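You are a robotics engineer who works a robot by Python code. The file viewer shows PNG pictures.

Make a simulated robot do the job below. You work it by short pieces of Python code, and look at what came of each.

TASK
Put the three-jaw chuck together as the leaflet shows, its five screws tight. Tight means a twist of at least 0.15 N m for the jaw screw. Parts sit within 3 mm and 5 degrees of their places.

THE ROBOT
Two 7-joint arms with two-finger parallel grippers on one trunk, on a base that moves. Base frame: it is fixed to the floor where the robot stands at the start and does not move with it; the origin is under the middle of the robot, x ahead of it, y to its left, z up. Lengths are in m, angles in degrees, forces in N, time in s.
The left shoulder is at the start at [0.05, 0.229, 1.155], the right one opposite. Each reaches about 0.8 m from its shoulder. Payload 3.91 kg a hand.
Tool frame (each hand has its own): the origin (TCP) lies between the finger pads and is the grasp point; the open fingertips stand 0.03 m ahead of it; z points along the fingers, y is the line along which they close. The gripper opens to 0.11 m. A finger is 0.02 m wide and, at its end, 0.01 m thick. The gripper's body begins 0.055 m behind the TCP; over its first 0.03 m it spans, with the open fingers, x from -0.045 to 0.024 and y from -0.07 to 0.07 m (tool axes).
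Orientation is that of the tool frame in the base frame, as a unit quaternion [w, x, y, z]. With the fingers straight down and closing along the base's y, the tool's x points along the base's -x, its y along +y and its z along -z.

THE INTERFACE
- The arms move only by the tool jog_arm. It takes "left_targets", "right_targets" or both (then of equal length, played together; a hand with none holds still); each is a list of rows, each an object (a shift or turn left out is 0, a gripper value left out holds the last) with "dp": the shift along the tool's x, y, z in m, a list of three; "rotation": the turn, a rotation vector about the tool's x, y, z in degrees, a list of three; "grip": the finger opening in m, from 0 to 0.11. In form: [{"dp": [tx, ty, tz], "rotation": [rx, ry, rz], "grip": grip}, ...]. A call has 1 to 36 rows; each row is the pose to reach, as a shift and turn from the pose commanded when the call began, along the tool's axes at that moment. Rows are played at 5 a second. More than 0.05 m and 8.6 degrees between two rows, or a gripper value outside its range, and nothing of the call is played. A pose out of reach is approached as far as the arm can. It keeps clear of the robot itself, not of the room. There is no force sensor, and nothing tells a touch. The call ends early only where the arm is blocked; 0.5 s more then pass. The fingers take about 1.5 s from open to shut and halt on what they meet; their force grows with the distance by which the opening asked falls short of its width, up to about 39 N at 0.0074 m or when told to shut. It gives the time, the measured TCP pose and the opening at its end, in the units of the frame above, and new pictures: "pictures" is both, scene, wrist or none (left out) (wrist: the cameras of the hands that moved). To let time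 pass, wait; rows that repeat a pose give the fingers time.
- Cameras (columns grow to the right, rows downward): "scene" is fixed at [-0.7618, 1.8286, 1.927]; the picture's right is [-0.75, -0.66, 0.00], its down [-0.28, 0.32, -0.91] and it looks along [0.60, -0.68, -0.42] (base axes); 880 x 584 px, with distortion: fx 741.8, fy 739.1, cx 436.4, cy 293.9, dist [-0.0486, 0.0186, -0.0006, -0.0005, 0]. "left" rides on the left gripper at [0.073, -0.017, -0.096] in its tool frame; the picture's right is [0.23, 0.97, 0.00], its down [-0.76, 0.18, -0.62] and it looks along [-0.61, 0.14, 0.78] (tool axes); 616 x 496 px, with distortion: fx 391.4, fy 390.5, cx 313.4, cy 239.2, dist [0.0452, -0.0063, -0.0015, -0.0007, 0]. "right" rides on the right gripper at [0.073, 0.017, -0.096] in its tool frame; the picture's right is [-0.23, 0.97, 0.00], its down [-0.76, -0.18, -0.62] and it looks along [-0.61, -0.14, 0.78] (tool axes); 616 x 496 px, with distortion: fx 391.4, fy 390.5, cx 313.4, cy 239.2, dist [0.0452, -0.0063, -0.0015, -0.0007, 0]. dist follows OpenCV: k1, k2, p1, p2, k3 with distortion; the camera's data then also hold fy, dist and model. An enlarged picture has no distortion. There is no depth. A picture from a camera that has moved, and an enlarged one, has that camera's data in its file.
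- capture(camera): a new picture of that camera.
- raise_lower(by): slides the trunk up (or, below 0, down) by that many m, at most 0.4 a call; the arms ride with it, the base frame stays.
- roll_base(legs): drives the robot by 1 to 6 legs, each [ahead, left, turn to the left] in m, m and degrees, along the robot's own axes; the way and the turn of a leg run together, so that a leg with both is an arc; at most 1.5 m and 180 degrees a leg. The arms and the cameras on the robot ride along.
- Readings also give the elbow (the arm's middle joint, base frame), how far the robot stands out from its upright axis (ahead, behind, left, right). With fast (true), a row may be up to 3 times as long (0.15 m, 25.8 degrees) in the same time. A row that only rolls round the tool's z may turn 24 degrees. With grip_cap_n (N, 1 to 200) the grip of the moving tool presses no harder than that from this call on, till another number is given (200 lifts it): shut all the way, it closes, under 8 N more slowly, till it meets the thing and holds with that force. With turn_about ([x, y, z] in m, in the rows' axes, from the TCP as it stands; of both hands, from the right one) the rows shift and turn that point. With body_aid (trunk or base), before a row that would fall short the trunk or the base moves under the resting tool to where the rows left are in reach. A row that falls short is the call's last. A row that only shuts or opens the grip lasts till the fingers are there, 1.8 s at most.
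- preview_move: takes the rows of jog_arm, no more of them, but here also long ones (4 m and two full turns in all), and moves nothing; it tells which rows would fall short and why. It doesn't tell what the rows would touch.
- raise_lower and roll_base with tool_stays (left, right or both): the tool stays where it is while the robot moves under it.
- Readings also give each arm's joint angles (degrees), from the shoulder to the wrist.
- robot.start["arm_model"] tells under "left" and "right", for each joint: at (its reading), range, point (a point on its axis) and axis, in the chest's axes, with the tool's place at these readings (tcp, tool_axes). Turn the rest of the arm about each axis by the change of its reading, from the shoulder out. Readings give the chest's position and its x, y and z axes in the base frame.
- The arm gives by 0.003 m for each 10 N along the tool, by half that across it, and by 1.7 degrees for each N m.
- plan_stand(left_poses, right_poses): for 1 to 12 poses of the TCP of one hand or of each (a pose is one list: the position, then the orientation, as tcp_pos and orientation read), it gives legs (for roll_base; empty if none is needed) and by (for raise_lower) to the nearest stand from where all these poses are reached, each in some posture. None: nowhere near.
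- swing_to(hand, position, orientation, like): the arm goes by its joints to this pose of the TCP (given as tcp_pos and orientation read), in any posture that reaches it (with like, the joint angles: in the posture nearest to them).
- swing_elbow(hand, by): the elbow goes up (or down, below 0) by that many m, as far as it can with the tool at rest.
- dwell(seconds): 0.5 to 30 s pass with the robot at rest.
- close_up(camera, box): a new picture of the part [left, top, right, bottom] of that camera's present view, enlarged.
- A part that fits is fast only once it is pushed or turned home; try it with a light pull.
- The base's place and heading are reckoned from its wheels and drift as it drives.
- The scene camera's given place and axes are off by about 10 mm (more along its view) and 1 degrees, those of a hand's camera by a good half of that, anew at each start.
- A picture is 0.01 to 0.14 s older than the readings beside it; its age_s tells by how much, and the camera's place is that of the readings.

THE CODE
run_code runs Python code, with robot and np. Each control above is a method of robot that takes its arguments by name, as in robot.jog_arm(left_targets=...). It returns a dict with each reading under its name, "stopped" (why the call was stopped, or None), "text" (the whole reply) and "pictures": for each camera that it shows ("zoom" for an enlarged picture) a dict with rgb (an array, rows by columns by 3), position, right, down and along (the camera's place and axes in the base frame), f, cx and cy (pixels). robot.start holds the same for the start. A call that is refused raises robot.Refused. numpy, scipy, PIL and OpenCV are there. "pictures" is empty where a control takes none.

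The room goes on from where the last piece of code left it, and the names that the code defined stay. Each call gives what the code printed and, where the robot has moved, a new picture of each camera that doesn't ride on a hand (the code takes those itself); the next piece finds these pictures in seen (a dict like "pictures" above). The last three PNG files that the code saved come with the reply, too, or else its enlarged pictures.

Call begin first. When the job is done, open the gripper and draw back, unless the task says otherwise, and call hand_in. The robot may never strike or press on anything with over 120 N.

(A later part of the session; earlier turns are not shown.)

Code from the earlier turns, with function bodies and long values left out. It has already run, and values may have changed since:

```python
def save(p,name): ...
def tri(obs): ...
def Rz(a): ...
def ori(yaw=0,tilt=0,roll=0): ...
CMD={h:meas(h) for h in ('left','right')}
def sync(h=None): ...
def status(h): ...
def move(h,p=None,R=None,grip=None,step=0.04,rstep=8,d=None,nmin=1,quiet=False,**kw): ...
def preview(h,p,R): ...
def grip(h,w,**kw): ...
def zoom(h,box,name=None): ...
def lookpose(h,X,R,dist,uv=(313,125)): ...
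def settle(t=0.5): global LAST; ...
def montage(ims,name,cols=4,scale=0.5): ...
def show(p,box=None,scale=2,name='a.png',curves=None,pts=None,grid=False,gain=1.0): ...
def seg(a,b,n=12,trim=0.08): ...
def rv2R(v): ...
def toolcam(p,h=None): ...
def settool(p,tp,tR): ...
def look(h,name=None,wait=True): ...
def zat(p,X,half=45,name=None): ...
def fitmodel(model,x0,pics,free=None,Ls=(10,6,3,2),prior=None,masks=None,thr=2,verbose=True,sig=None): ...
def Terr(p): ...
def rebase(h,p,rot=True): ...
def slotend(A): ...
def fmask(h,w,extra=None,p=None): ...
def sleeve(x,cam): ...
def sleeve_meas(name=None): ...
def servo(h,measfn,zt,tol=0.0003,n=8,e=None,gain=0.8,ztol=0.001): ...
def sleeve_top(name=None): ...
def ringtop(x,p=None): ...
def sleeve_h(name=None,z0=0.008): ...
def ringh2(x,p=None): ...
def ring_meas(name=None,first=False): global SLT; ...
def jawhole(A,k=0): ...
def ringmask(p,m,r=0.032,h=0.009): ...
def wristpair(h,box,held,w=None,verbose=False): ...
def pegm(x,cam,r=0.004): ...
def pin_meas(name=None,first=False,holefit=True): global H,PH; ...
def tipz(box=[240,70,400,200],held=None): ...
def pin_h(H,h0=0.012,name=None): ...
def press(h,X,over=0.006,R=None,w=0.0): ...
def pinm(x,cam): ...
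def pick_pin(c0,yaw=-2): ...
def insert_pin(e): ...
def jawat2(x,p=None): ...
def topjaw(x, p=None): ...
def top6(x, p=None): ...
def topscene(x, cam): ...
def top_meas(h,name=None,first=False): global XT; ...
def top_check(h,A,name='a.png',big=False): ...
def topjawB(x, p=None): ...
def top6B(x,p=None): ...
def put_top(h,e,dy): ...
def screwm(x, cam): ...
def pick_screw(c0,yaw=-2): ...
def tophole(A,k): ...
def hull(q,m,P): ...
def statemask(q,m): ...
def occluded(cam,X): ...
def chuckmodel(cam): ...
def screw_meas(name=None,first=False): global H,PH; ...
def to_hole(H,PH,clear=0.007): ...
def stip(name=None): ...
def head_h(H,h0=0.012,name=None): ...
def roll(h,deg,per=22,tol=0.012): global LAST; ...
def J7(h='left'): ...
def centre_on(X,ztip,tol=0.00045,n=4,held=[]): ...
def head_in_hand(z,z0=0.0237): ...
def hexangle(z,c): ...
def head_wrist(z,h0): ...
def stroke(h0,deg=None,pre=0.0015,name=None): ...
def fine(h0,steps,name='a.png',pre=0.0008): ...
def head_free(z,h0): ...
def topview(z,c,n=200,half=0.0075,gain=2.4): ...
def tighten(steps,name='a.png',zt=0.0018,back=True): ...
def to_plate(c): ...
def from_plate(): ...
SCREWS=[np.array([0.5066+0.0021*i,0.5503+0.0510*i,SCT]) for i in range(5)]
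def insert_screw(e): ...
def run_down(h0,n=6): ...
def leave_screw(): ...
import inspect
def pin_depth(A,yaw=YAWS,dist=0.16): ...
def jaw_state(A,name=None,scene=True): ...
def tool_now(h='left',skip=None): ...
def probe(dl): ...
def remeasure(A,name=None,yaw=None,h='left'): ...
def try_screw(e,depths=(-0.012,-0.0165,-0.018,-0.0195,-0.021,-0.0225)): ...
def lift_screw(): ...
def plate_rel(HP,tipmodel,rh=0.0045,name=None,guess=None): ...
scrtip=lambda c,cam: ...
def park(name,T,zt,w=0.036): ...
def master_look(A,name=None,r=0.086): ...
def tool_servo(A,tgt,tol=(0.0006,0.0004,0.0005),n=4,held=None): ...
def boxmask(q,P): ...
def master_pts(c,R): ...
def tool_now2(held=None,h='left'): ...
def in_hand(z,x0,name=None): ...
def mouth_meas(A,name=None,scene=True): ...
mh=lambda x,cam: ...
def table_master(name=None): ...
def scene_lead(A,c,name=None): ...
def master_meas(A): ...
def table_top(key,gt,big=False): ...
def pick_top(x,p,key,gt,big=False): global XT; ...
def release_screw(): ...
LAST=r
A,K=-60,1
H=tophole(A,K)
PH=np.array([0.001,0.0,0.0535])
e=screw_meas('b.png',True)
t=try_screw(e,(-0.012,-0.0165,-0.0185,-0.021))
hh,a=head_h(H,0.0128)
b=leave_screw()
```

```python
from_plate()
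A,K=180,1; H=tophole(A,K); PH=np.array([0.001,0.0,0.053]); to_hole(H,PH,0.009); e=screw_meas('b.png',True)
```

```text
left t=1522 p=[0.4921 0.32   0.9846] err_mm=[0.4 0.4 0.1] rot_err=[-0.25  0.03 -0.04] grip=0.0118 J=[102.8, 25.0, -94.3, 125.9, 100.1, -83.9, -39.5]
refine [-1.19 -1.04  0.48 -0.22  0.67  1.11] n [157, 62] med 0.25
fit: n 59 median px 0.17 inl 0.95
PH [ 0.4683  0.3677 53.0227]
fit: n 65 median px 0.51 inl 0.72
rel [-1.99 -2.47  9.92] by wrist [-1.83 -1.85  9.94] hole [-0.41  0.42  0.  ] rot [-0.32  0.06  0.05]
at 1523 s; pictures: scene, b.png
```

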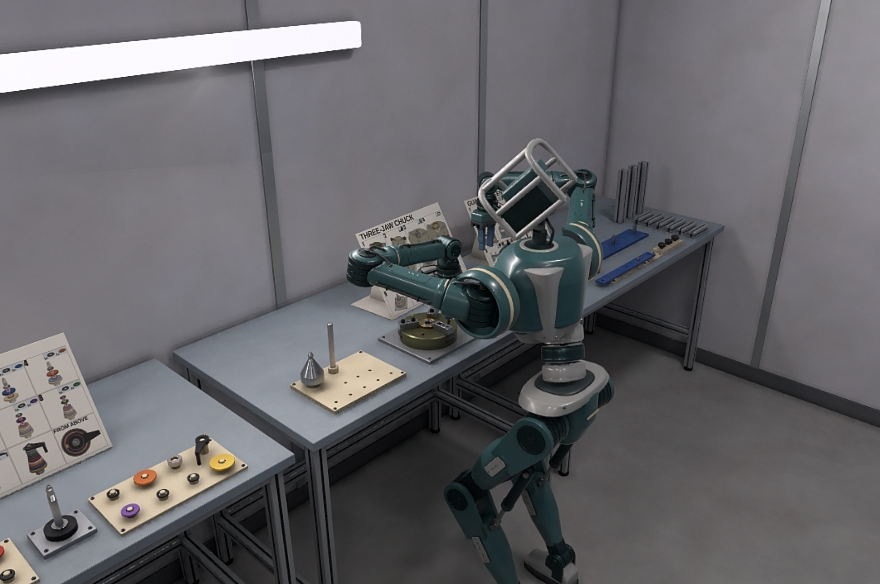

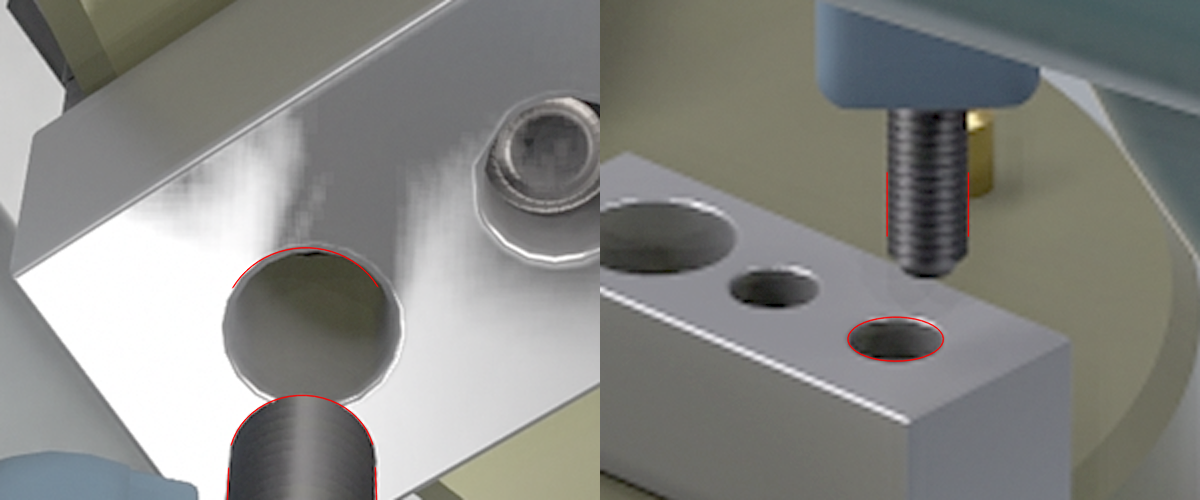

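```python
t=try_screw(e,(-0.012,-0.0165,-0.0185,-0.021)); assert -0.0197<t[2]<-0.0172
release_screw(); hh,a=head_h(H,0.0128); print(hh*1000)
run_down(0.0129); b=leave_screw(); montage([a,b],'a.png',2,1)
```

```text
rel [ 0.49 -0.36  4.69] by wrist [ 0.45 -0.44  4.6 ] hole [0. 0. 0.] rot [-0.29  0.01  0.08]
rel [0.14 0.12 4.58] by wrist [0.14 0.08 4.59] hole [0. 0. 0.] rot [-0.3   0.01  0.07]
tip [ 0.31  0.1  -4.42] err [-1.45 -1.28  1.6 ] [-0.31  0.03  0.08]
-0.012 tip [  0.3    0.3  -13.16] err [-1.29 -1.08  0.44] [-0.25  0.05  0.03]
-0.0165 tip [  0.04  -0.53 -17.1 ] err [-1.44 -1.73  1.  ] [-0.29 -0.01  0.06]
-0.0185 tip [  0.11  -0.35 -18.16] err [-1.15 -1.97  1.94] [-0.11  0.21 -0.  ]
-0.021 tip [  0.19  -0.47 -18.32] err [-1.19 -2.02  4.28] [-0.39  0.02 -0.03]
[-0.4812 -0.0171 12.9477]
centred [ 0.47 -0.4  -1.15] steps 2 rot [ 0.   -0.09 -0.02]
centred [ 0.35 -0.38 -0.21] steps 1 rot [-0.01 -0.09 -0.09]
  stroke 0: h0 12.9 turned 308 dz -0.89 twist -0.08->-0.21 w 0.0118
centred [-0.17  0.31 -0.34] steps 1 rot [-0.12  0.13 -0.  ]
  stroke 1: h0 11.8 turned 307 dz -0.94 twist 0.00->-0.23 w 0.0119
centred [-0.08 -0.03  0.13] steps 2 rot [-0.28  0.22  0.06]
  stroke 2: h0 10.8 turned 308 dz -0.98 twist 0.04->0.10 w 0.0119
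centred [ 0.31  0.57 -0.2 ] steps 3 rot [-0.01  0.04 -0.14]
  stroke 3: h0 9.7 turned 308 dz -0.85 twist -0.10->-0.27 w 0.0118
centred [0.39 0.1  0.1 ] steps 0 rot [ 0.09  0.05 -0.18]
  stroke 4: h0 8.7 turned 308 dz -0.95 twist -0.17->0.22 w 0.0115
centred [ 0.04  0.55 -0.69] steps 1 rot [-0.09  0.26  0.17]
  stroke 5: h0 7.9 turned 150 dz 0.69 twist 0.35->0.26 w 0.0108
head [ 0.01 -0.    7.79]
at 1609 s; pictures: scene, a.png
```

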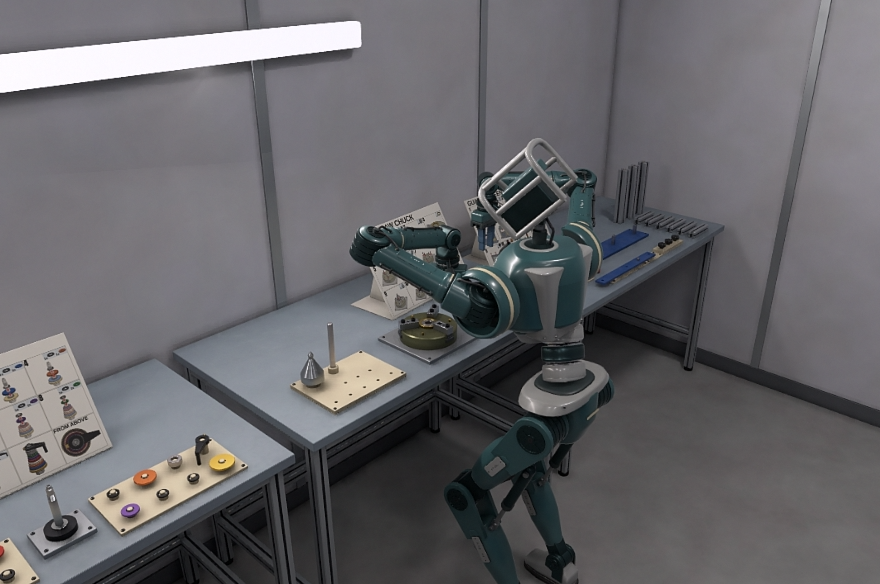

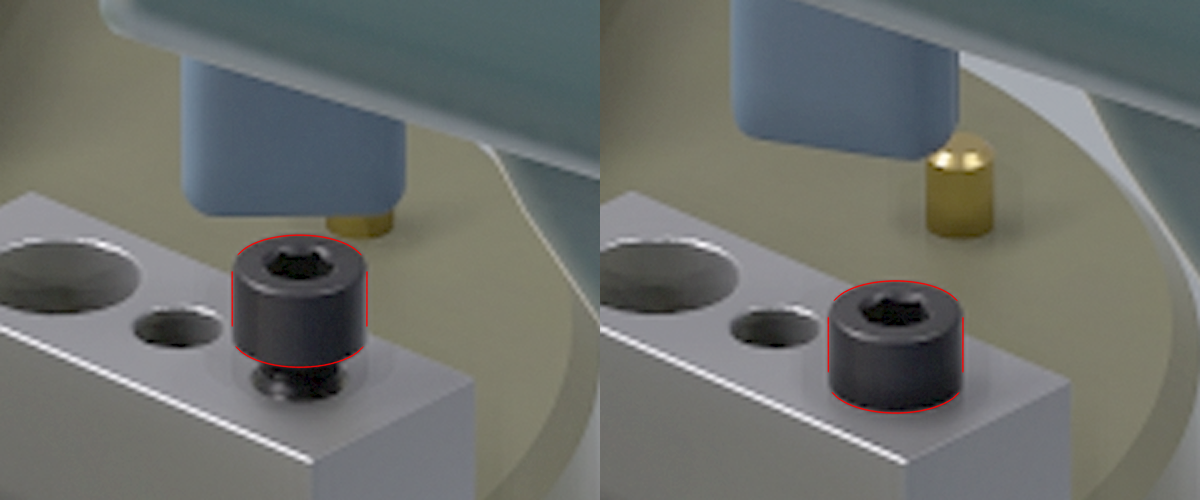

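```python
move('left',[0.51,0.33,1.01],ori(-100),quiet=True)
ims=remeasure(180)
move('left',d=[0,0,0.04],quiet=True); move('left',[0.56,0.46,1.06],ori(-60),quiet=True)
sync('right') if len(inspect.signature(sync).parameters) else sync()
print(status('right'))
KC=np.array([0.632,-0.155,0.873])
R=ori(0); print(lookpose('right',KC,R,0.20,(313,110)))
move('right',lookpose('right',KC,R,0.22,(313,110)),R)
pk1=look('right'); zk1=zat(pk1,KC,110,'b.png'); save(pk1,'a.png') if False else None
montage(ims,'c.png',2,1)
```

```text
jaw 180 r,t,z [63.31  0.57 20.99] yaw vs slot -0.52 shift [ 0.02  0.13 -0.07]
right t=1616 p=[ 0.5976 -0.0008  1.0805] err_mm=[0. 0. 0.] rot_err=[0. 0. 0.] grip=0.0335 J=[134.7, 57.9, -120.7, 110.1, 113.9, -90.6, 46.4]
[ 0.6367 -0.1563  0.9642]
right t=1617 p=[ 0.6309 -0.1566  0.9824] err_mm=[ 1.  -1.9 -0.6] rot_err=[ 0.11 -0.    0.11] grip=0.0335 J=[118.4, 72.8, -119.6, 95.6, 97.9, -87.0, 20.7]
at 1618 s; pictures: scene, b.png, c.png
```

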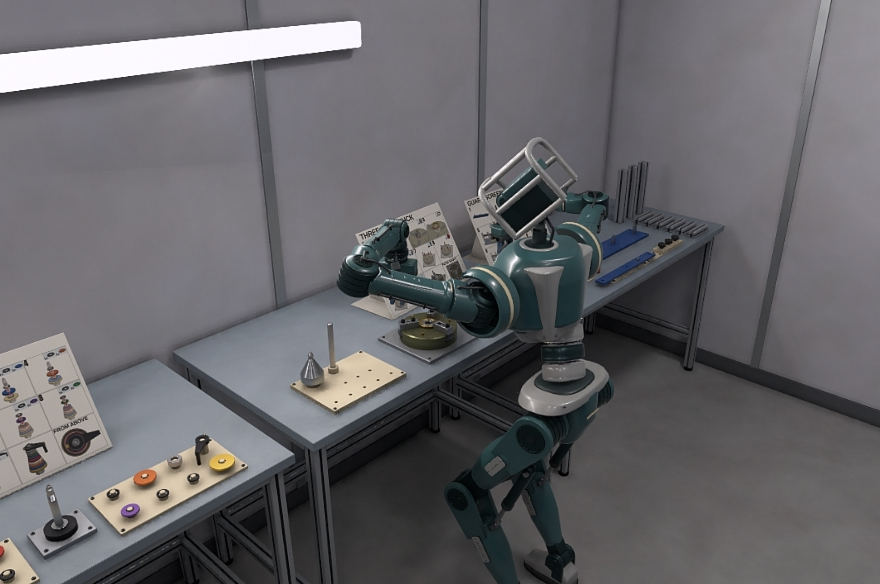

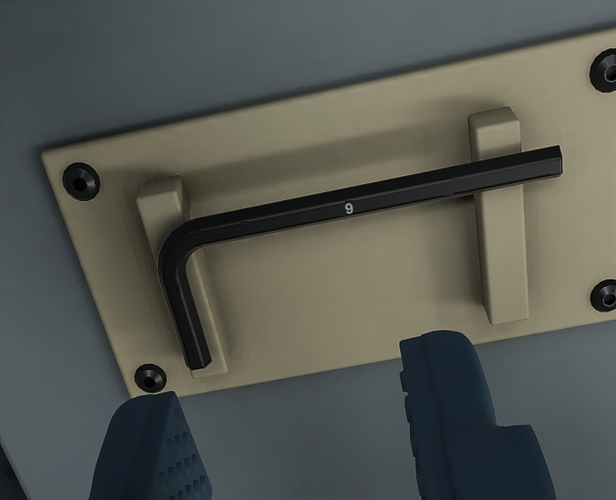

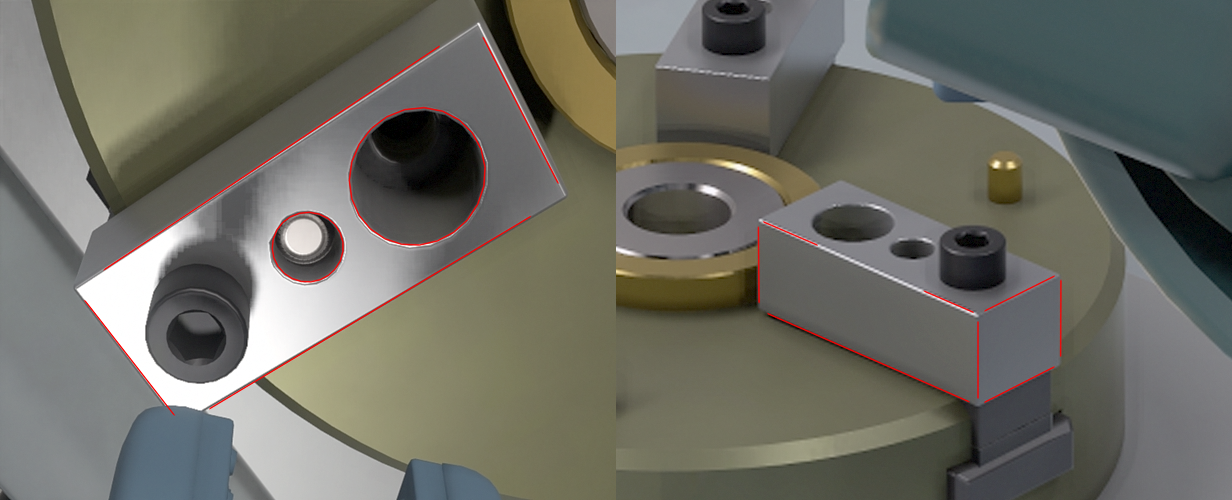

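```python
za=zat(pk1,[0.645,-0.187,0.873],42); zb=zat(pk1,[0.630,-0.105,0.873],42)
R=ori(90); tp=lookpose('right',KC,R,0.22,(313,110)); print(tp)
preview('right',tp,R)
move('right',tp,R)
pk2=look('right'); zk2=zat(pk2,KC,110); zc=zat(pk2,[0.645,-0.187,0.873],42)
montage([show(za,None,1,None,gain=2.5),show(zb,None,1,None,gain=2.5),show(zk2,None,1,None,gain=1.6),show(zc,None,1,None,gain=2.5)],'a.png',2,1)
```

```text
[ 0.6317 -0.1571  0.983 ]
every row is in reach
right t=1621 p=[ 0.6322 -0.1573  0.9826] err_mm=[ 0.5 -0.2 -0.4] rot_err=[ 0.   -0.16  0.16] grip=0.0335 J=[117.6, 72.7, -118.1, 95.3, 97.7, -87.7, -69.3]
at 1621 s; pictures: scene, a.png
```

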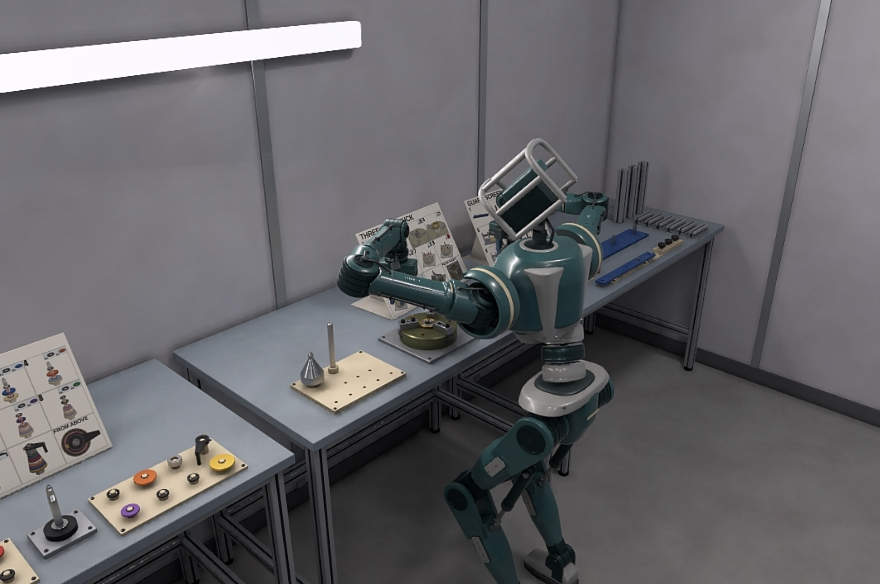

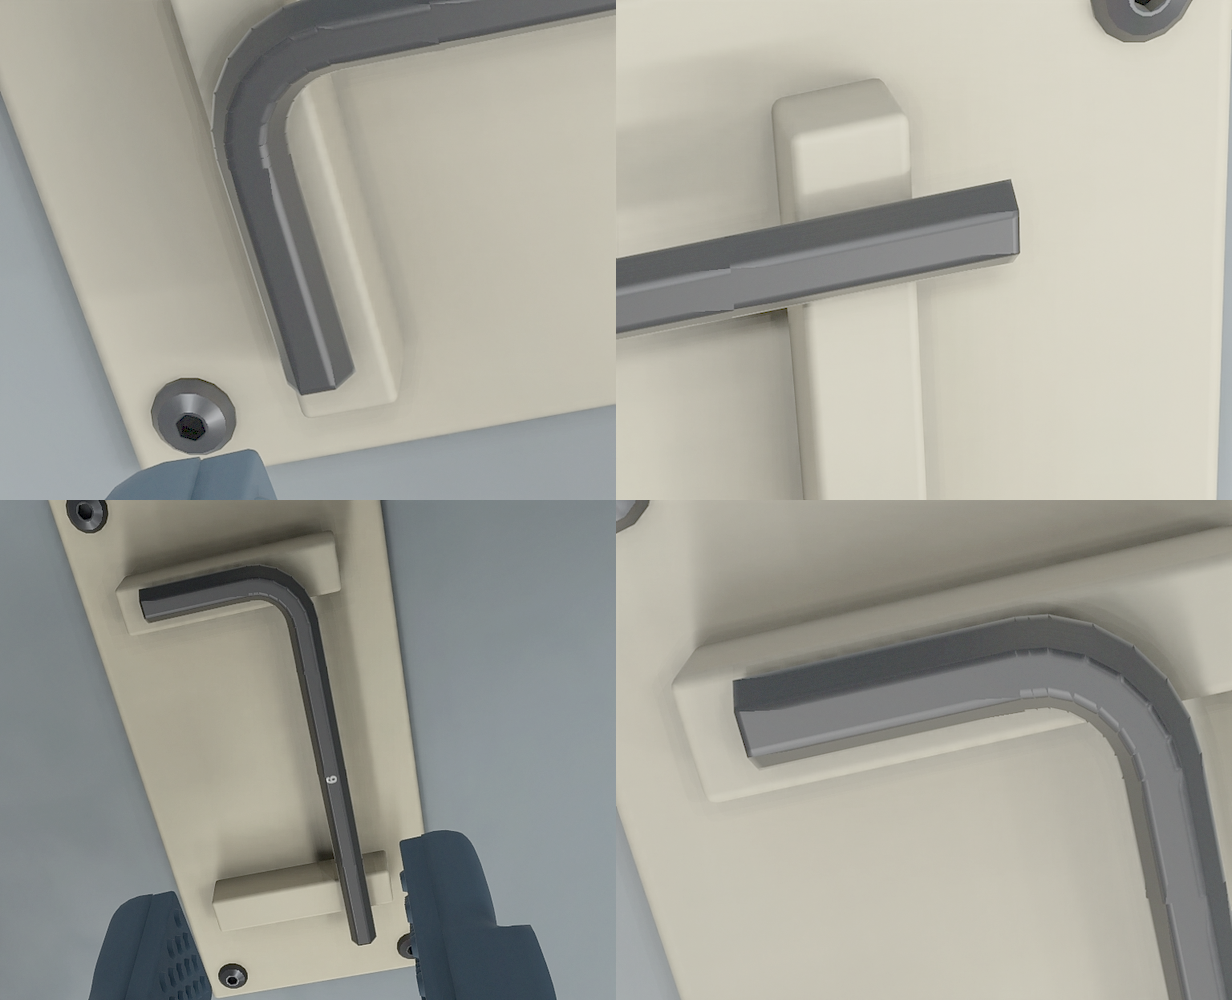

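```python
def hexsil(cam,a,b,n1,af=0.006,n=14):
    "two outline edges of a hex bar from a to b; n1 is a flat's normal"
    u=(b-a)/np.linalg.norm(b-a); n2=np.cross(u,n1); r=af/np.sqrt(3)
    V=[r*(np.cos(np.radians(60*i))*n2+np.sin(np.radians(60*i))*n1) for i in range(6)]
    w=np.cross(u,(a+b)/2-cam['position']); d=[v@w for v in V]
    return [seg(a+V[i],b+V[i],n) for i in (int(np.argmin(d)),int(np.argmax(d)))]
def hexend(cam,e,u,n1,af=0.006):
    "the outline of a bar's end at e; u points out of the bar"
    n2=np.cross(u,n1); r=af/np.sqrt(3)
    V=[r*(np.cos(np.radians(60*i))*n2+np.sin(np.radians(60*i))*n1) for i in range(7)]
    v=e-cam['position']; out=[]
    for i in range(6):
        m=(V[i]+V[i+1])/2; 
        if (m@v<0)!=(u@v<0) and abs(m@v)/np.linalg.norm(m)/np.linalg.norm(v)>0.2: out.append(seg(e+V[i],e+V[i+1],5,0.15))
    return out
def keym(K0,Rk,Ls,Ll,cam,lo=0.016,af=0.006,ends=(1,1)):
    "Rk: columns short arm's direction, long arm's direction, the plane's normal"
    s,l,n=Rk.T
    cs=hexsil(cam,K0+0.013*s,K0+(Ls-0.001)*s,n,af)+hexsil(cam,K0+lo*l,K0+(Ll-0.001)*l,n,af,30)
    if ends[0]: cs+=hexend(cam,K0+Ls*s,s,n,af)
    if ends[1]: cs+=hexend(cam,K0+Ll*l,l,n,af)
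    return cs
km=lambda x,cam: keym(np.array(x[:3]),Rz(x[3]),x[4],x[5],cam,af=x[6])
tipS=tri([zk1,zk2],[(199,366),(143,105)]) if False else None
```

```text
at 1621 s; pictures: none, as the robot has not moved
```

```python
tS,e1=tri([(zk1,(198,366)),(zk2,(144,110))]); tL,e2=tri([(zk1,(561,163)),(zk2,(366,441))]); print(tS,e1,tL,e2)
x=fitmodel(km,[0.627,-0.189,tS[2]-0.001,-2.25,0.031,0.09,0.006],[zk1,zk2],Ls=(14,8,4,2),prior=[.005,.005,.005,5,.005,.01,.0003]); print(x); KX=x.copy()
for nm,a,b in [('rest1 top tip corner',(192,378),(130,136)),('rest2 top corner',(527,320),(222,430)),('plate corner',(607,298),(232,477)),('screw',(150,379),(88,12))]:
    print(nm,tri([(zk1,a),(zk2,b)]))
montage([show(zk1,None,1,None,km(x,zk1),gain=1.6),show(zk2,None,1,None,km(x,zk2),gain=1.6)],'a.png',2,1)
```

```text
[ 0.6592 -0.1909  0.8716] [0.0002, 0.0002] [ 0.6301 -0.0972  0.8707] [0.0006, 0.0006]
Traceback (most recent call last):
  File "code203", line 3, in <module>
    x=fitmodel(km,[0.627,-0.189,tS[2]-0.001,-2.25,0.031,0.09,0.006],[zk1,zk2],Ls=(14,8,4,2),prior=[.005,.005,.005,5,.005,.01,.0003]); print(x); KX=x.copy()
  File "code30", line 15, in fitmodel
    s=least_squares(f,x[free],loss='soft_l1' if L>5 else 'cauchy',f_scale=max(0.5,L/6),x_scale='jac'); x[free]=s.x
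  File "code30", line 12, in f
    X=np.vstack(model(xx,p))[ok]; out.append(w*((proj(p,X)-U)*N).sum(1))
      ~~~~~~~~~~~~~~~~~~~~~~^^^^
IndexError: boolean index did not match indexed array along axis 0; size of axis is 118 but size of corresponding boolean axis is 113
at 1621 s; pictures: none, as the robot has not moved
```

```python
_SEL={}
def hexend(cam,e,u,n1,af=0.006,key=None):
    n2=np.cross(u,n1); r=af/np.sqrt(3)
    V=[r*(np.cos(np.radians(60*i))*n2+np.sin(np.radians(60*i))*n1) for i in range(7)]
    k=(tuple(np.round(cam['position'],6)),round(cam['f'],2),key)
    if k not in _SEL:
        v=e-cam['position']; _SEL[k]=[i for i in range(6) if ((V[i]+V[i+1])@v<0)!=(u@v<0) and abs((V[i]+V[i+1])@v)/np.linalg.norm(V[i]+V[i+1])/np.linalg.norm(v)>0.2]
    return [seg(e+V[i],e+V[i+1],5,0.15) for i in _SEL[k]]
def keym(K0,Rk,Ls,Ll,cam,lo=0.016,af=0.006,ends=(1,1)):
    s,l,n=Rk.T
    cs=hexsil(cam,K0+0.013*s,K0+(Ls-0.001)*s,n,af)+hexsil(cam,K0+lo*l,K0+(Ll-0.001)*l,n,af,30)
    if ends[0]: cs+=hexend(cam,K0+Ls*s,s,n,af,'s')
    if ends[1]: cs+=hexend(cam,K0+Ll*l,l,n,af,'l')
    return cs
x=fitmodel(km,[0.6265,-0.1895,0.8705,-2.25,0.0325,0.092,0.006],[zk1,zk2],Ls=(14,8,4,2),prior=[.005,.005,.005,5,.005,.01,.0003]); print(x); KX=x.copy()
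for nm,a,b in [('rest1 top tip corner',(192,378),(130,136)),('rest2 top corner',(527,320),(222,430)),('plate screw',(607,298),(232,477)),('screw',(150,379),(88,12))]:
    print(nm,tri([(zk1,a),(zk2,b)]))
montage([show(zk1,None,1,None,km(x,zk1),gain=1.6),show(zk2,None,1,None,km(x,zk2),gain=1.6)],'a.png',2,1)
```

```text
fit: n 236 median px 0.24 inl 0.81
[ 0.6267 -0.1898  0.8685 -2.2135  0.033   0.0929  0.0058]
rest1 top tip corner (array([ 0.6594, -0.1899,  0.8816]), [0.0021, 0.0021])
rest2 top corner (array([ 0.6686, -0.1071,  0.866 ]), [0.0006, 0.0006])
plate screw (array([ 0.6732, -0.0843,  0.8551]), [0.0003, 0.0003])
screw (array([ 0.6677, -0.2092,  0.8559]), [0.0002, 0.0002])
at 1621 s; pictures: a.png
```

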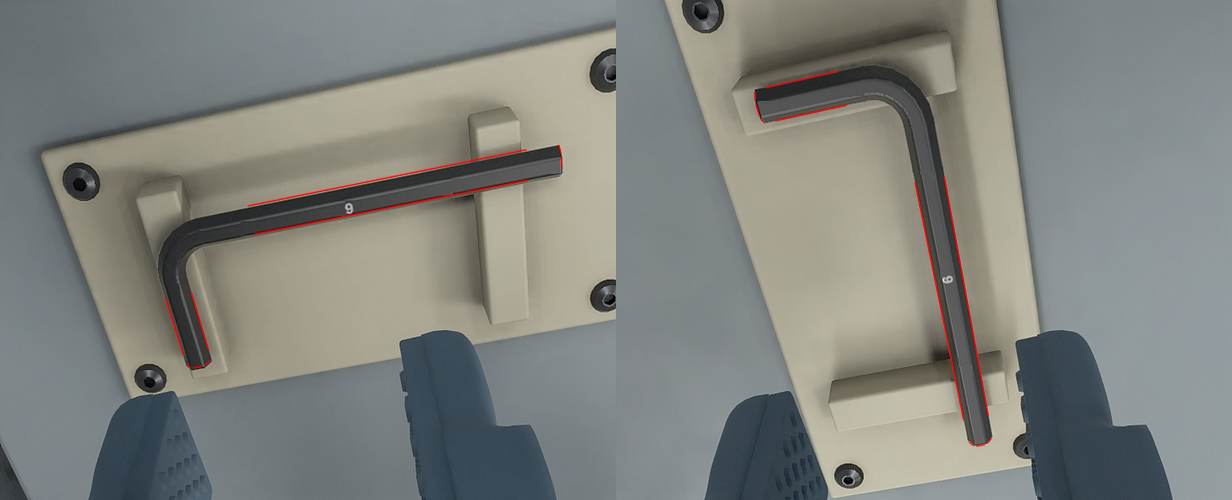

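```python
print(ori(0,0,45)[:,2], ori(0,0,-45)[:,2])
for X in ([0.60,0.25,1.03],[0.62,0.22,1.03]):
    Rr=ori(0,0,45); Rl=ori(0,0,-45)
    print(X); preview('right',np.array(X)+[0.051,0,0]-Rr[:,2]*0.0225,Rr); preview('left',np.array(X)-Rl[:,2]*0.0205,Rl)
```

```text
[ 0.      0.7071 -0.7071] [ 0.     -0.7071 -0.7071]
[0.6, 0.25, 1.03]
every row is in reach
every row is in reach
[0.62, 0.22, 1.03]
every row is in reach
every row is in reach
at 1621 s; pictures: scene
```

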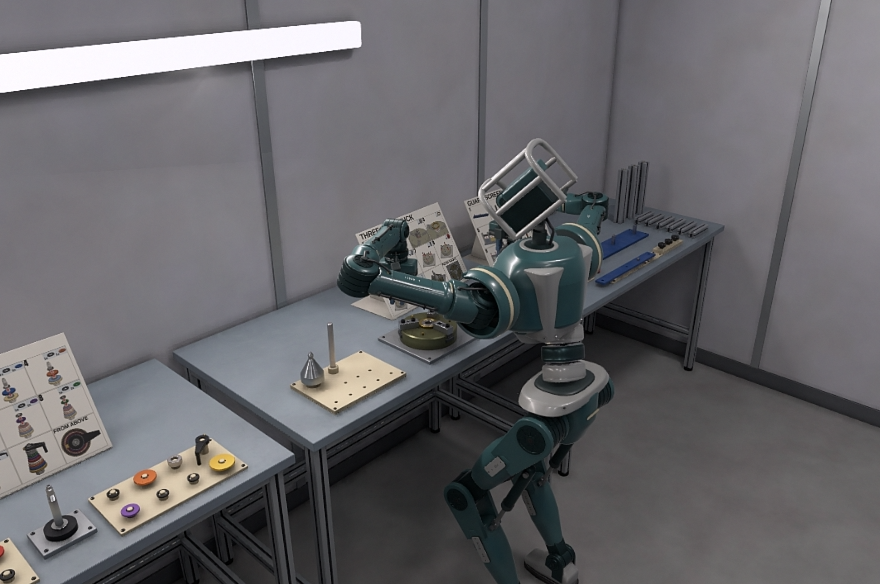

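```python
RK=Rz(KX[3]); KG=KX[:3]+0.059*RK[:,1]; R=ori(90+KX[3])
move('right',KG+[0,0,0.0225+0.025],R,grip=0.022,step=0.02); settle(0.5)
p=look('right'); z=zat(p,KX[:3]+0.025*RK[:,1]+0.008*RK[:,0],95); fm=fmask('right',0.022,None,z)
x=fitmodel(km,KX,[z],free=[0,1,2,3],Ls=(14,8,4,2),prior=[.005,.005,.001,5,.005,.01,.0003],masks=[fm]); print(x,Terr(p))
show(z,None,1,'a.png',km(x,z),gain=1.6)
```

```text
right t=1622 p=[ 0.6311 -0.1294  0.9176] err_mm=[2.1 1.5 1.6] rot_err=[ 0.   -0.    0.11] grip=0.0216 J=[109.0, 70.9, -119.6, 98.8, 94.3, -77.8, -61.8]
fit: n 83 median px 0.16 inl 0.95
[ 0.6269 -0.1892  0.8711 -2.4035  0.033   0.0929  0.0058] (array([2.19, 1.47, 2.2 ]), array([-0.12, -0.02,  0.1 ]))
at 1623 s; pictures: scene, a.png
```

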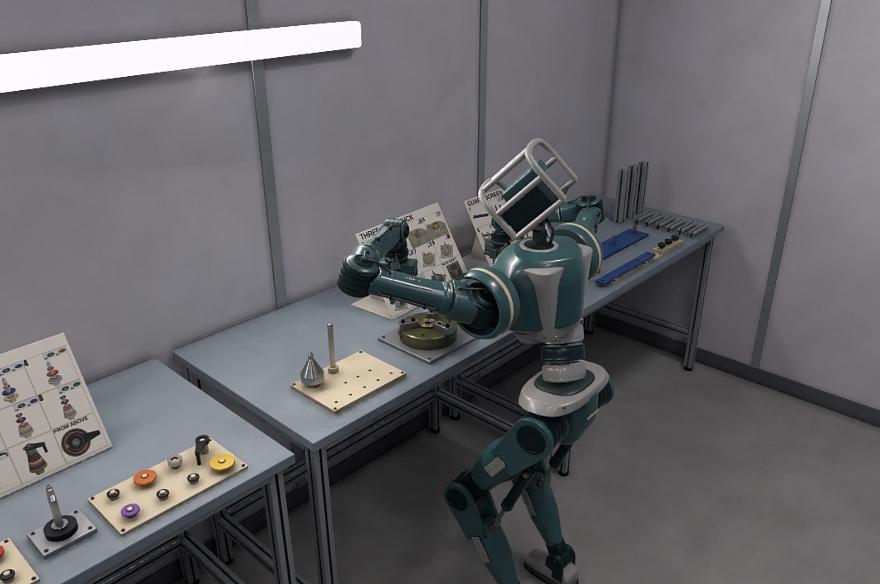

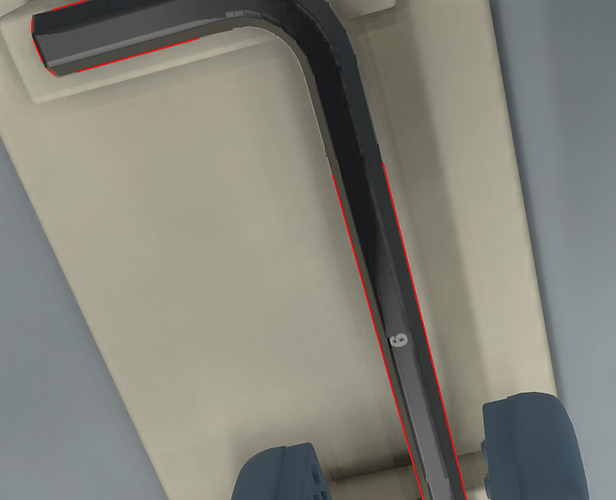

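```python
KX2=x.copy(); KX2[2]=0.870; KX2[3]=-2.3; RK=Rz(KX2[3]); KG=KX2[:3]+0.059*RK[:,1]; R=ori(90+KX2[3])
rebase('right',p); move('right',KG+[0,0,0.0225],R,step=0.008); settle(0.5)
p0=look('right'); z0=zoom('right',[150,0,450,243]); settool(z0,*p0['T'])
grip('right',0.0); p1=look('right'); z1=zoom('right',[150,0,450,243]); settool(z1,*p1['T'])
KPICK=(p1['T'][0].copy(),p1['T'][1].copy(),CMD['right'][0].copy(),CMD['right'][1].copy(),np.array(LAST['right_joint angles']))
move('right',d=[0,0,0.03],step=0.006); p2=look('right'); z2=zoom('right',[150,0,450,243]); settool(z2,*p2['T'])
montage([show(z0,None,1,None,gain=1.6),show(z1,None,1,None,gain=1.6),show(z2,None,1,None,gain=1.6)],'a.png',3,0.9)
```

```text
right t=1624 p=[ 0.6282 -0.1316  0.889 ] err_mm=[-1.1 -1.3 -3.5] rot_err=[-0.08 -0.08 -0.29] grip=0.0216 J=[105.7, 70.9, -120.3, 98.3, 92.9, -74.1, -61.4]
right t=1626 p=[ 0.6284 -0.1312  0.8892] err_mm=[-0.9 -0.9 -3.3] rot_err=[-0.   -0.   -0.29] grip=0.0058 J=[105.7, 70.8, -120.3, 98.4, 92.9, -74.1, -61.4]
right t=1628 p=[ 0.6282 -0.1325  0.9201] err_mm=[-1.1 -2.2 -2.4] rot_err=[-0.08 -0.08 -0.29] grip=0.0058 J=[111.7, 71.3, -121.8, 99.1, 95.0, -78.0, -61.7]
at 1629 s; pictures: scene, a.png
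```

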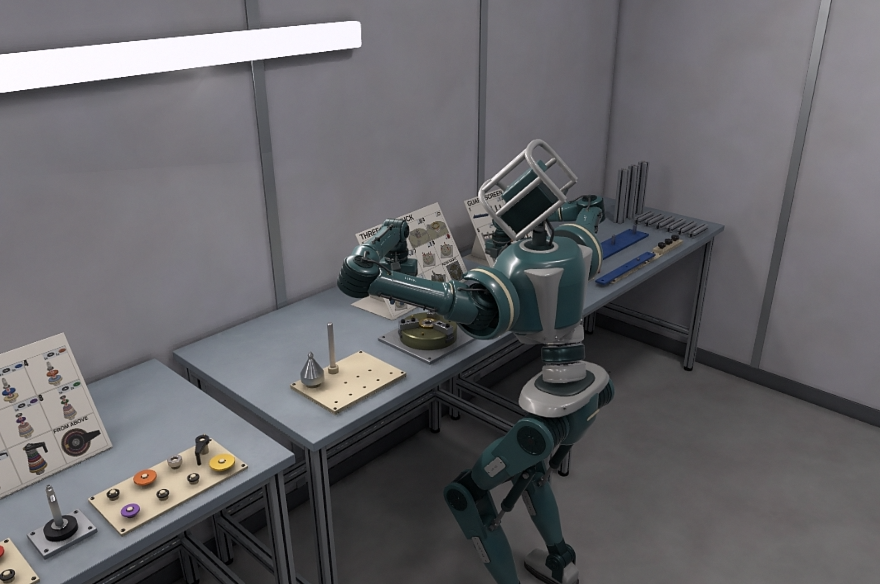

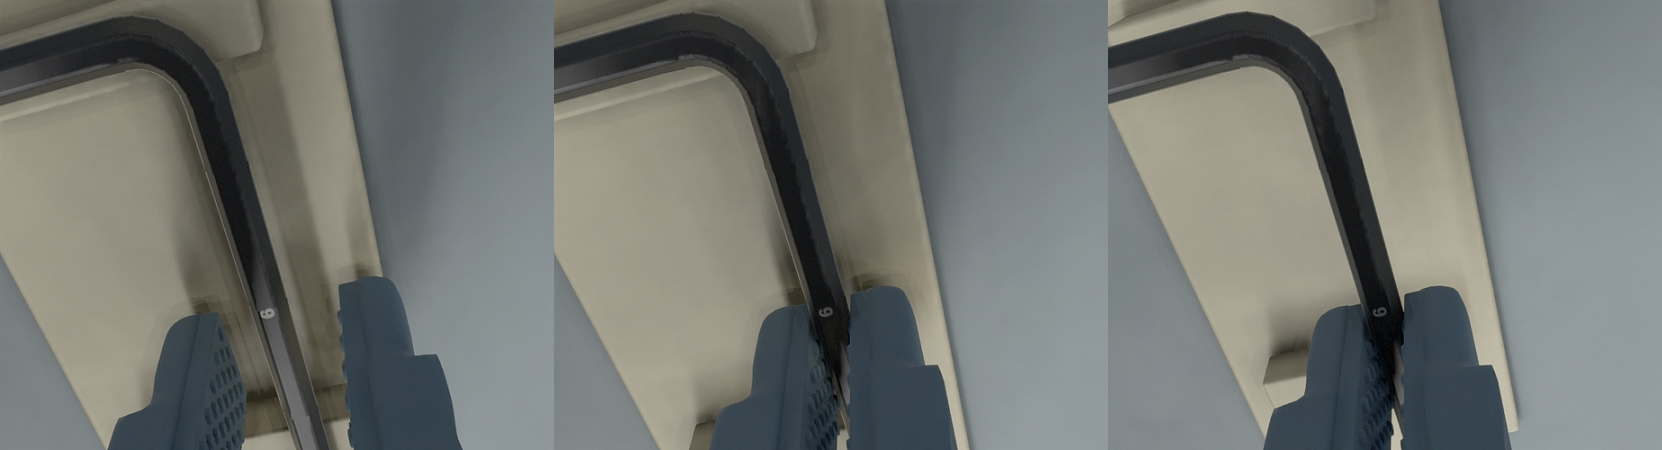

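```python
RK_R=np.array([[0,-1,0],[-1,0,0],[0,0,-1.]]).T   # columns s,l,n in the right tool
def key_in_tool(h,x0,Rk0,box,free=(0,1,2,3,4,5),prior=(.004,.001,.003,.03,.1,.03),Ls=(14,8,4,2),lo=0.016,extra=None):
    p=look(h); z=zoom(h,box); settool(z,*p['T']); zt=toolcam(z); fm=fmask(h,LAST[h+'_grip_width'],extra,z)
    m=lambda x,cam: keym(np.array(x[:3]),rv2R(x[3:6])@Rk0,0.033,0.0929,cam,lo=lo,af=0.0059,ends=(1,0))
    x=fitmodel(m,x0,[zt],free=list(free),Ls=Ls,prior=list(prior),masks=[fm])
    print('key in',h,np.round(x[:3]*1000,2),np.round(np.degrees(x[3:]),2))
    return x,p,show(zt,None,1,None,m(x,zt),gain=1.6)
xr,p,im=key_in_tool('right',[0.0585,0,0.021,0,0,0],RK_R,[70,0,400,267],prior=(.004,.0005,.003,.1,.03,.01))
montage([im],'a.png',1,1)
move('right',[0.628,-0.131,1.03],quiet=True)
move('right',[0.64,0.02,1.04],ori(0),quiet=True)
XO=np.array([0.59,0.25,1.04]); Rr=ori(0,0,45); Rl=ori(0,0,-45)
move('left',XO+[0.008,0,0]-Rl[:,2]*(0.0205+0.08)+[0,0.03,0],ori(0,0,-20),grip=0.024,quiet=True)
move('left',XO+[0.008,0,0]-Rl[:,2]*(0.0205+0.07),Rl)
move('right',XO-Rr@xr[:3],Rr,step=0.03)
pl=look('left'); pr=look('right'); montage([pl,pr],'b.png',2,1)
```

```text
fit: n 67 median px 0.09 inl 0.99
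key in right [58.33  0.76 20.45] [-1.43 -1.04 -0.03]
left t=1636 p=[0.6002 0.3139 1.1036] err_mm=[ 2.2 -0.1 -0.4] rot_err=[0.33 0.09 0.21] grip=0.0235 J=[111.0, 45.3, -97.0, 111.5, 128.3, -52.3, 58.4]
right t=1638 p=[0.6474 0.2337 1.052 ] err_mm=[-0.9 -1.3 -1.9] rot_err=[ 0.28 -0.21 -0.09] grip=0.0058 J=[106.2, 42.7, -102.1, 103.4, 129.7, -49.1, 47.9]
at 1639 s; pictures: scene, a.png, b.png
```

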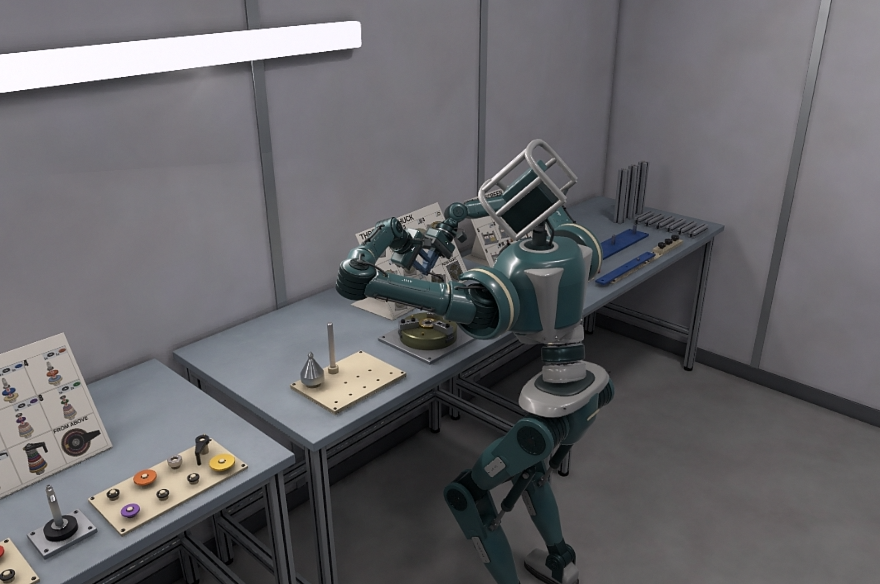

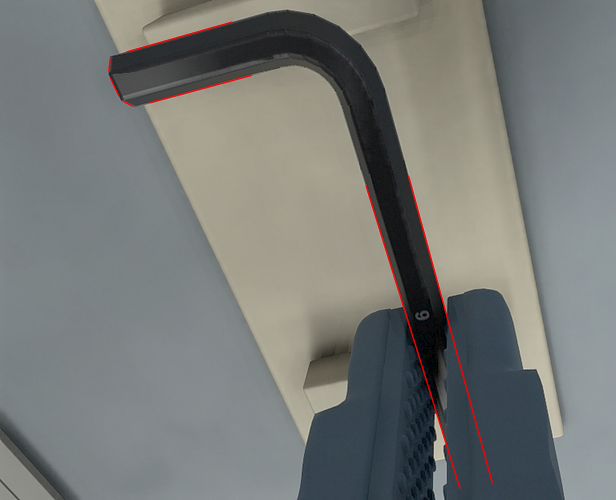

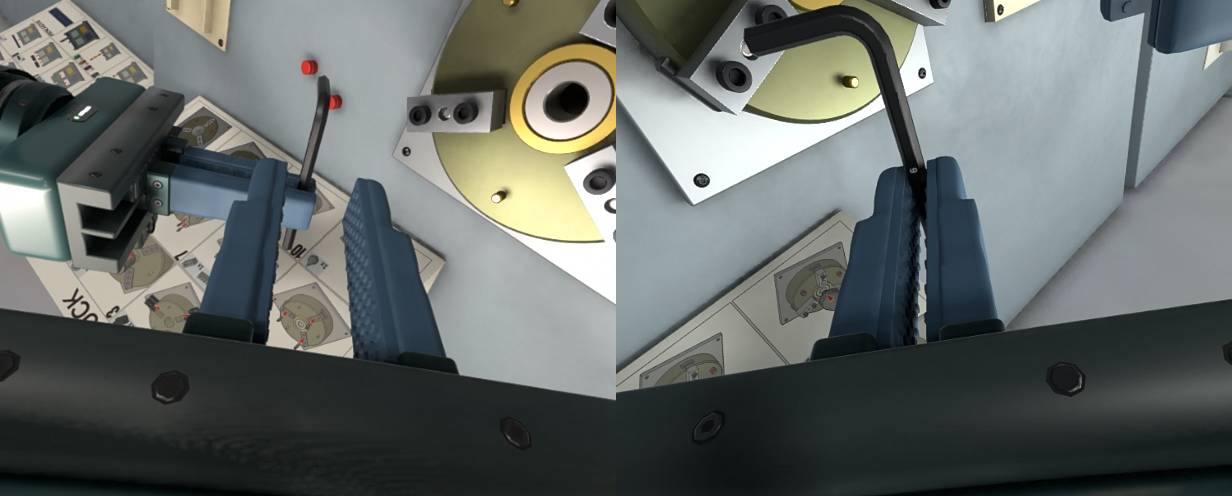

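```python
move('left',XO+[0.008,0,0]-Rl[:,2]*(0.0205+0.028),Rl,step=0.015); settle(0.5)
def fingerbox(T,w):
    tp,tR=T; out=[]
    for s_ in (1,-1):
        y=s_*(w/2+0.0008); out.append(np.array([[-.01,y,0.0],[-.01,y,.031],[.01,y,.031],[.01,y,0.0]])@tR.T+tp)
    return out
def hand_over_look(name='a.png',dl=np.zeros(3)):
    pr=look('right'); pl=look('left')
    K0=pr['T'][0]+pr['T'][1]@xr[:3]; Rk=pr['T'][1]@rv2R(xr[3:])@RK_R
    zl=zat(pl,K0+0.015*Rk[:,1]+0.01*Rk[:,0],80); zr=zoom('right',[110,0,410,243]); settool(zr,*pr['T'])
    fm=fmask('left',LAST['left_grip_width'],None,zl)
    m=lambda x,cam: keym(K0+np.array(x[:3]),Rk,0.033,0.047,cam,af=0.0059,ends=(1,0))
    x=fitmodel(m,dl,[zl],Ls=(20,10,5,2),prior=[.002,.002,.002],masks=[fm])
    tl=(pl['T'][0]-x[:3],pl['T'][1])
    kl=tl[1].T@(K0-tl[0]); Rkl=tl[1].T@Rk
    print('shift',np.round(x*1000,2),'corner in left tool',np.round(kl*1000,2),'s',np.round(Rkl[:,0],3),'l',np.round(Rkl[:,1],3))
    montage([show(zl,None,1,None,m(x,zl),gain=1.5),show(zr,None,1,None,keym(K0,Rk,0.033,0.047,zr,ends=(1,0))+fingerbox(tl,LAST['left_grip_width']),gain=1.5)],name,2,1)
    return kl,Rkl,x
kl,Rkl,dl=hand_over_look()
```

```text
left t=1640 p=[0.5989 0.2855 1.0727] err_mm=[ 0.9  1.2 -1.6] rot_err=[0.33 0.09 0.21] grip=0.0235 J=[108.7, 40.6, -99.3, 111.7, 124.0, -46.7, 61.3]
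fit: n 53 median px 0.45 inl 0.79
shift [-5.37  9.75 10.26] corner in left tool [15.72 -1.54 34.87] s [0.    0.021 1.   ] l [-1.    -0.026  0.001]
at 1642 s; pictures: scene, a.png
```

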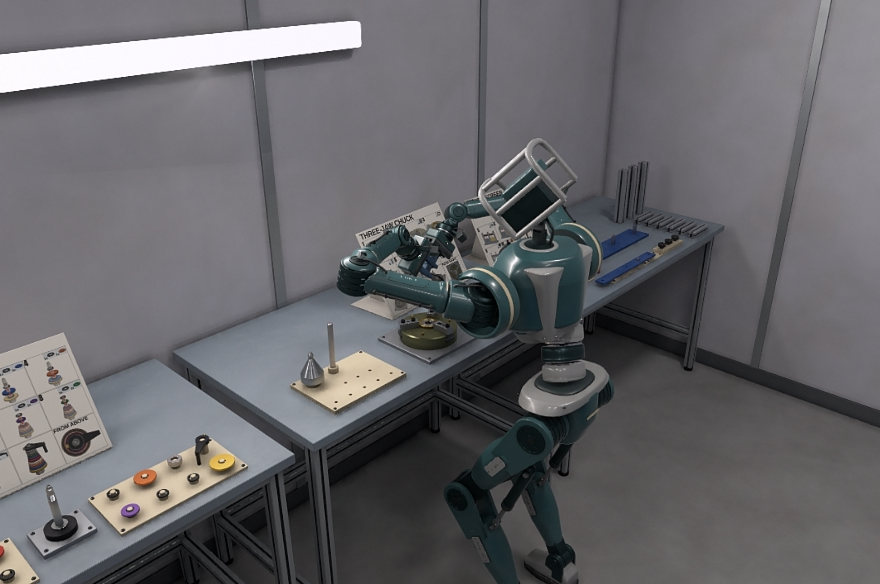

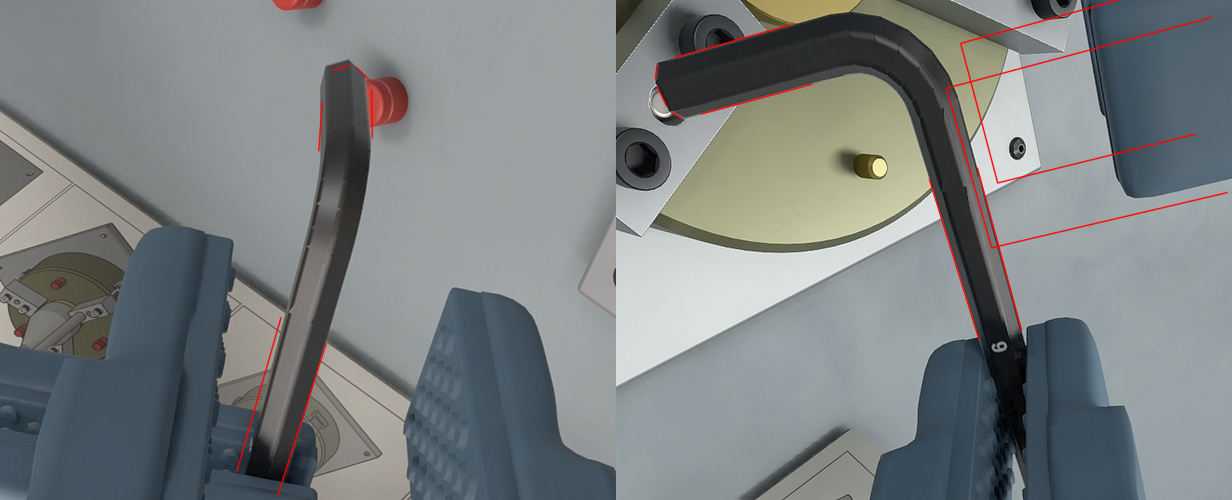

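```python
def hand_over_look(name='a.png',depth=0.0):
    pr=look('right'); pl=look('left')
    K0=pr['T'][0]+pr['T'][1]@xr[:3]; Rk=pr['T'][1]@rv2R(xr[3:])@RK_R
    zl=zat(pl,K0+0.015*Rk[:,1]+0.01*Rk[:,0],80); zr=zoom('right',[150,0,450,243]); settool(zr,*pr['T'])
    fm=fmask('left',LAST['left_grip_width'],None,zl)
    v=K0+0.01*Rk[:,0]-zl['position']; v/=np.linalg.norm(v); a=np.cross(v,zl['down']); a/=np.linalg.norm(a); b=np.cross(v,a)
    D=lambda x: x[0]*a+x[1]*b+depth*v
    m=lambda x,cam: keym(K0+D(x),Rk,0.033,0.047,cam,af=0.0059,ends=(1,0))
    x=fitmodel(m,[0,0],[zl],Ls=(20,10,5,2),masks=[fm])
    tl=(pl['T'][0]-D(x),pl['T'][1])
    kl=tl[1].T@(K0-tl[0]); Rkl=tl[1].T@Rk
    print('shift',np.round(D(x)*1000,2),'corner in left tool',np.round(kl*1000,2),'s',np.round(Rkl[:,0],3),'l',np.round(Rkl[:,1],3))
    montage([show(zl,None,1,None,m(x,zl),gain=1.5),show(zr,None,1,None,keym(K0,Rk,0.033,0.047,zr,ends=(1,0))+fingerbox(tl,LAST['left_grip_width']),gain=1.5)],name,2,1)
    return kl,Rkl,D(x)
kl,Rkl,dl=hand_over_look()
```

```text
fit: n 75 median px 0.43 inl 0.84
shift [ 0.08  1.5  -1.14] corner in left tool [10.34  0.61 48.82] s [0.    0.021 1.   ] l [-1.    -0.026  0.001]
at 1643 s; pictures: scene, a.png
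```

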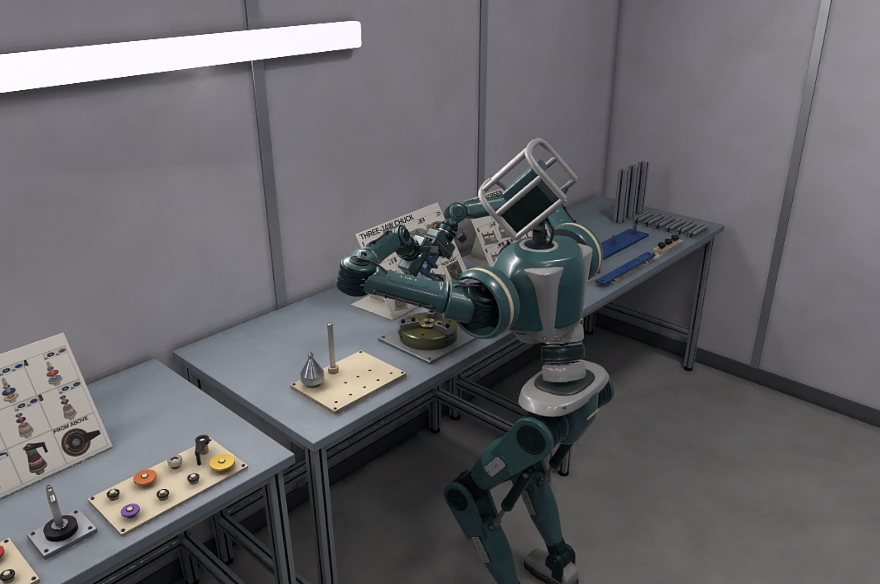

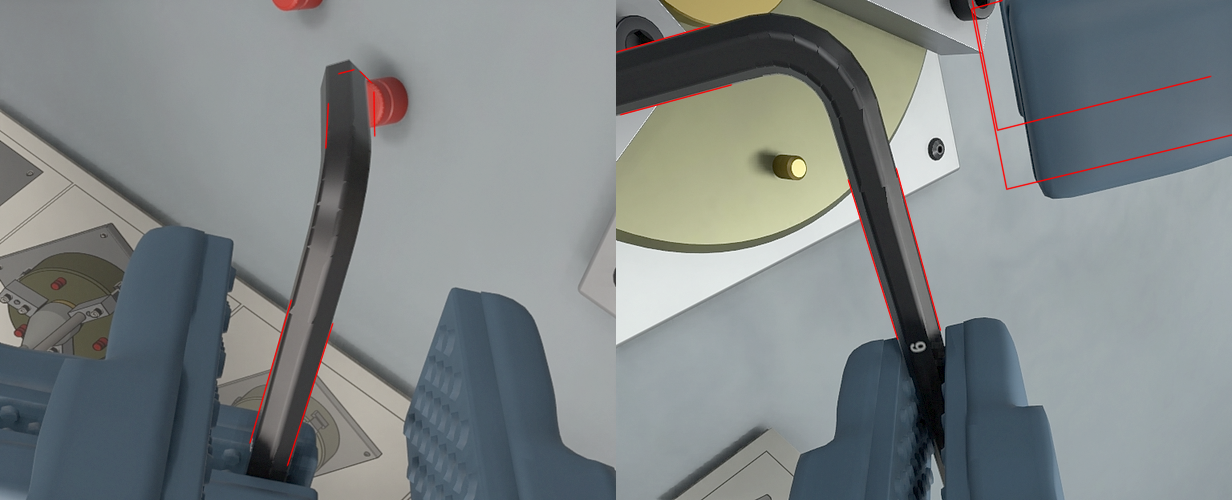

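```python
Rl2=CMD['left'][1]@Rz(1.3)
move('left',CMD['left'][0]+CMD['left'][1]@[0.0008,0.0008,0.018],Rl2,step=0.006)
move('left',d=Rl2@[0,0,0.012],step=0.004)
kl,Rkl,dl=hand_over_look(depth=0.003)
```

```text
left t=1644 p=[0.5993 0.2728 1.0601] err_mm=[ 2.1  0.7 -0.9] rot_err=[0.33 0.29 0.31] grip=0.0235 J=[107.3, 38.6, -100.1, 111.5, 122.0, -44.5, 61.4]
left t=1645 p=[0.5996 0.2644 1.0533] err_mm=[2.4 0.8 0.8] rot_err=[0.33 0.29 0.31] grip=0.0235 J=[106.6, 37.1, -100.7, 111.2, 120.7, -43.2, 62.3]
fit: n 84 median px 0.63 inl 0.7
shift [ 3.64  0.42 -2.18] corner in left tool [ 6.52  1.33 21.91] s [-0.001  0.02   1.   ] l [-1.    -0.006 -0.001]
at 1646 s; pictures: scene, a.png
```

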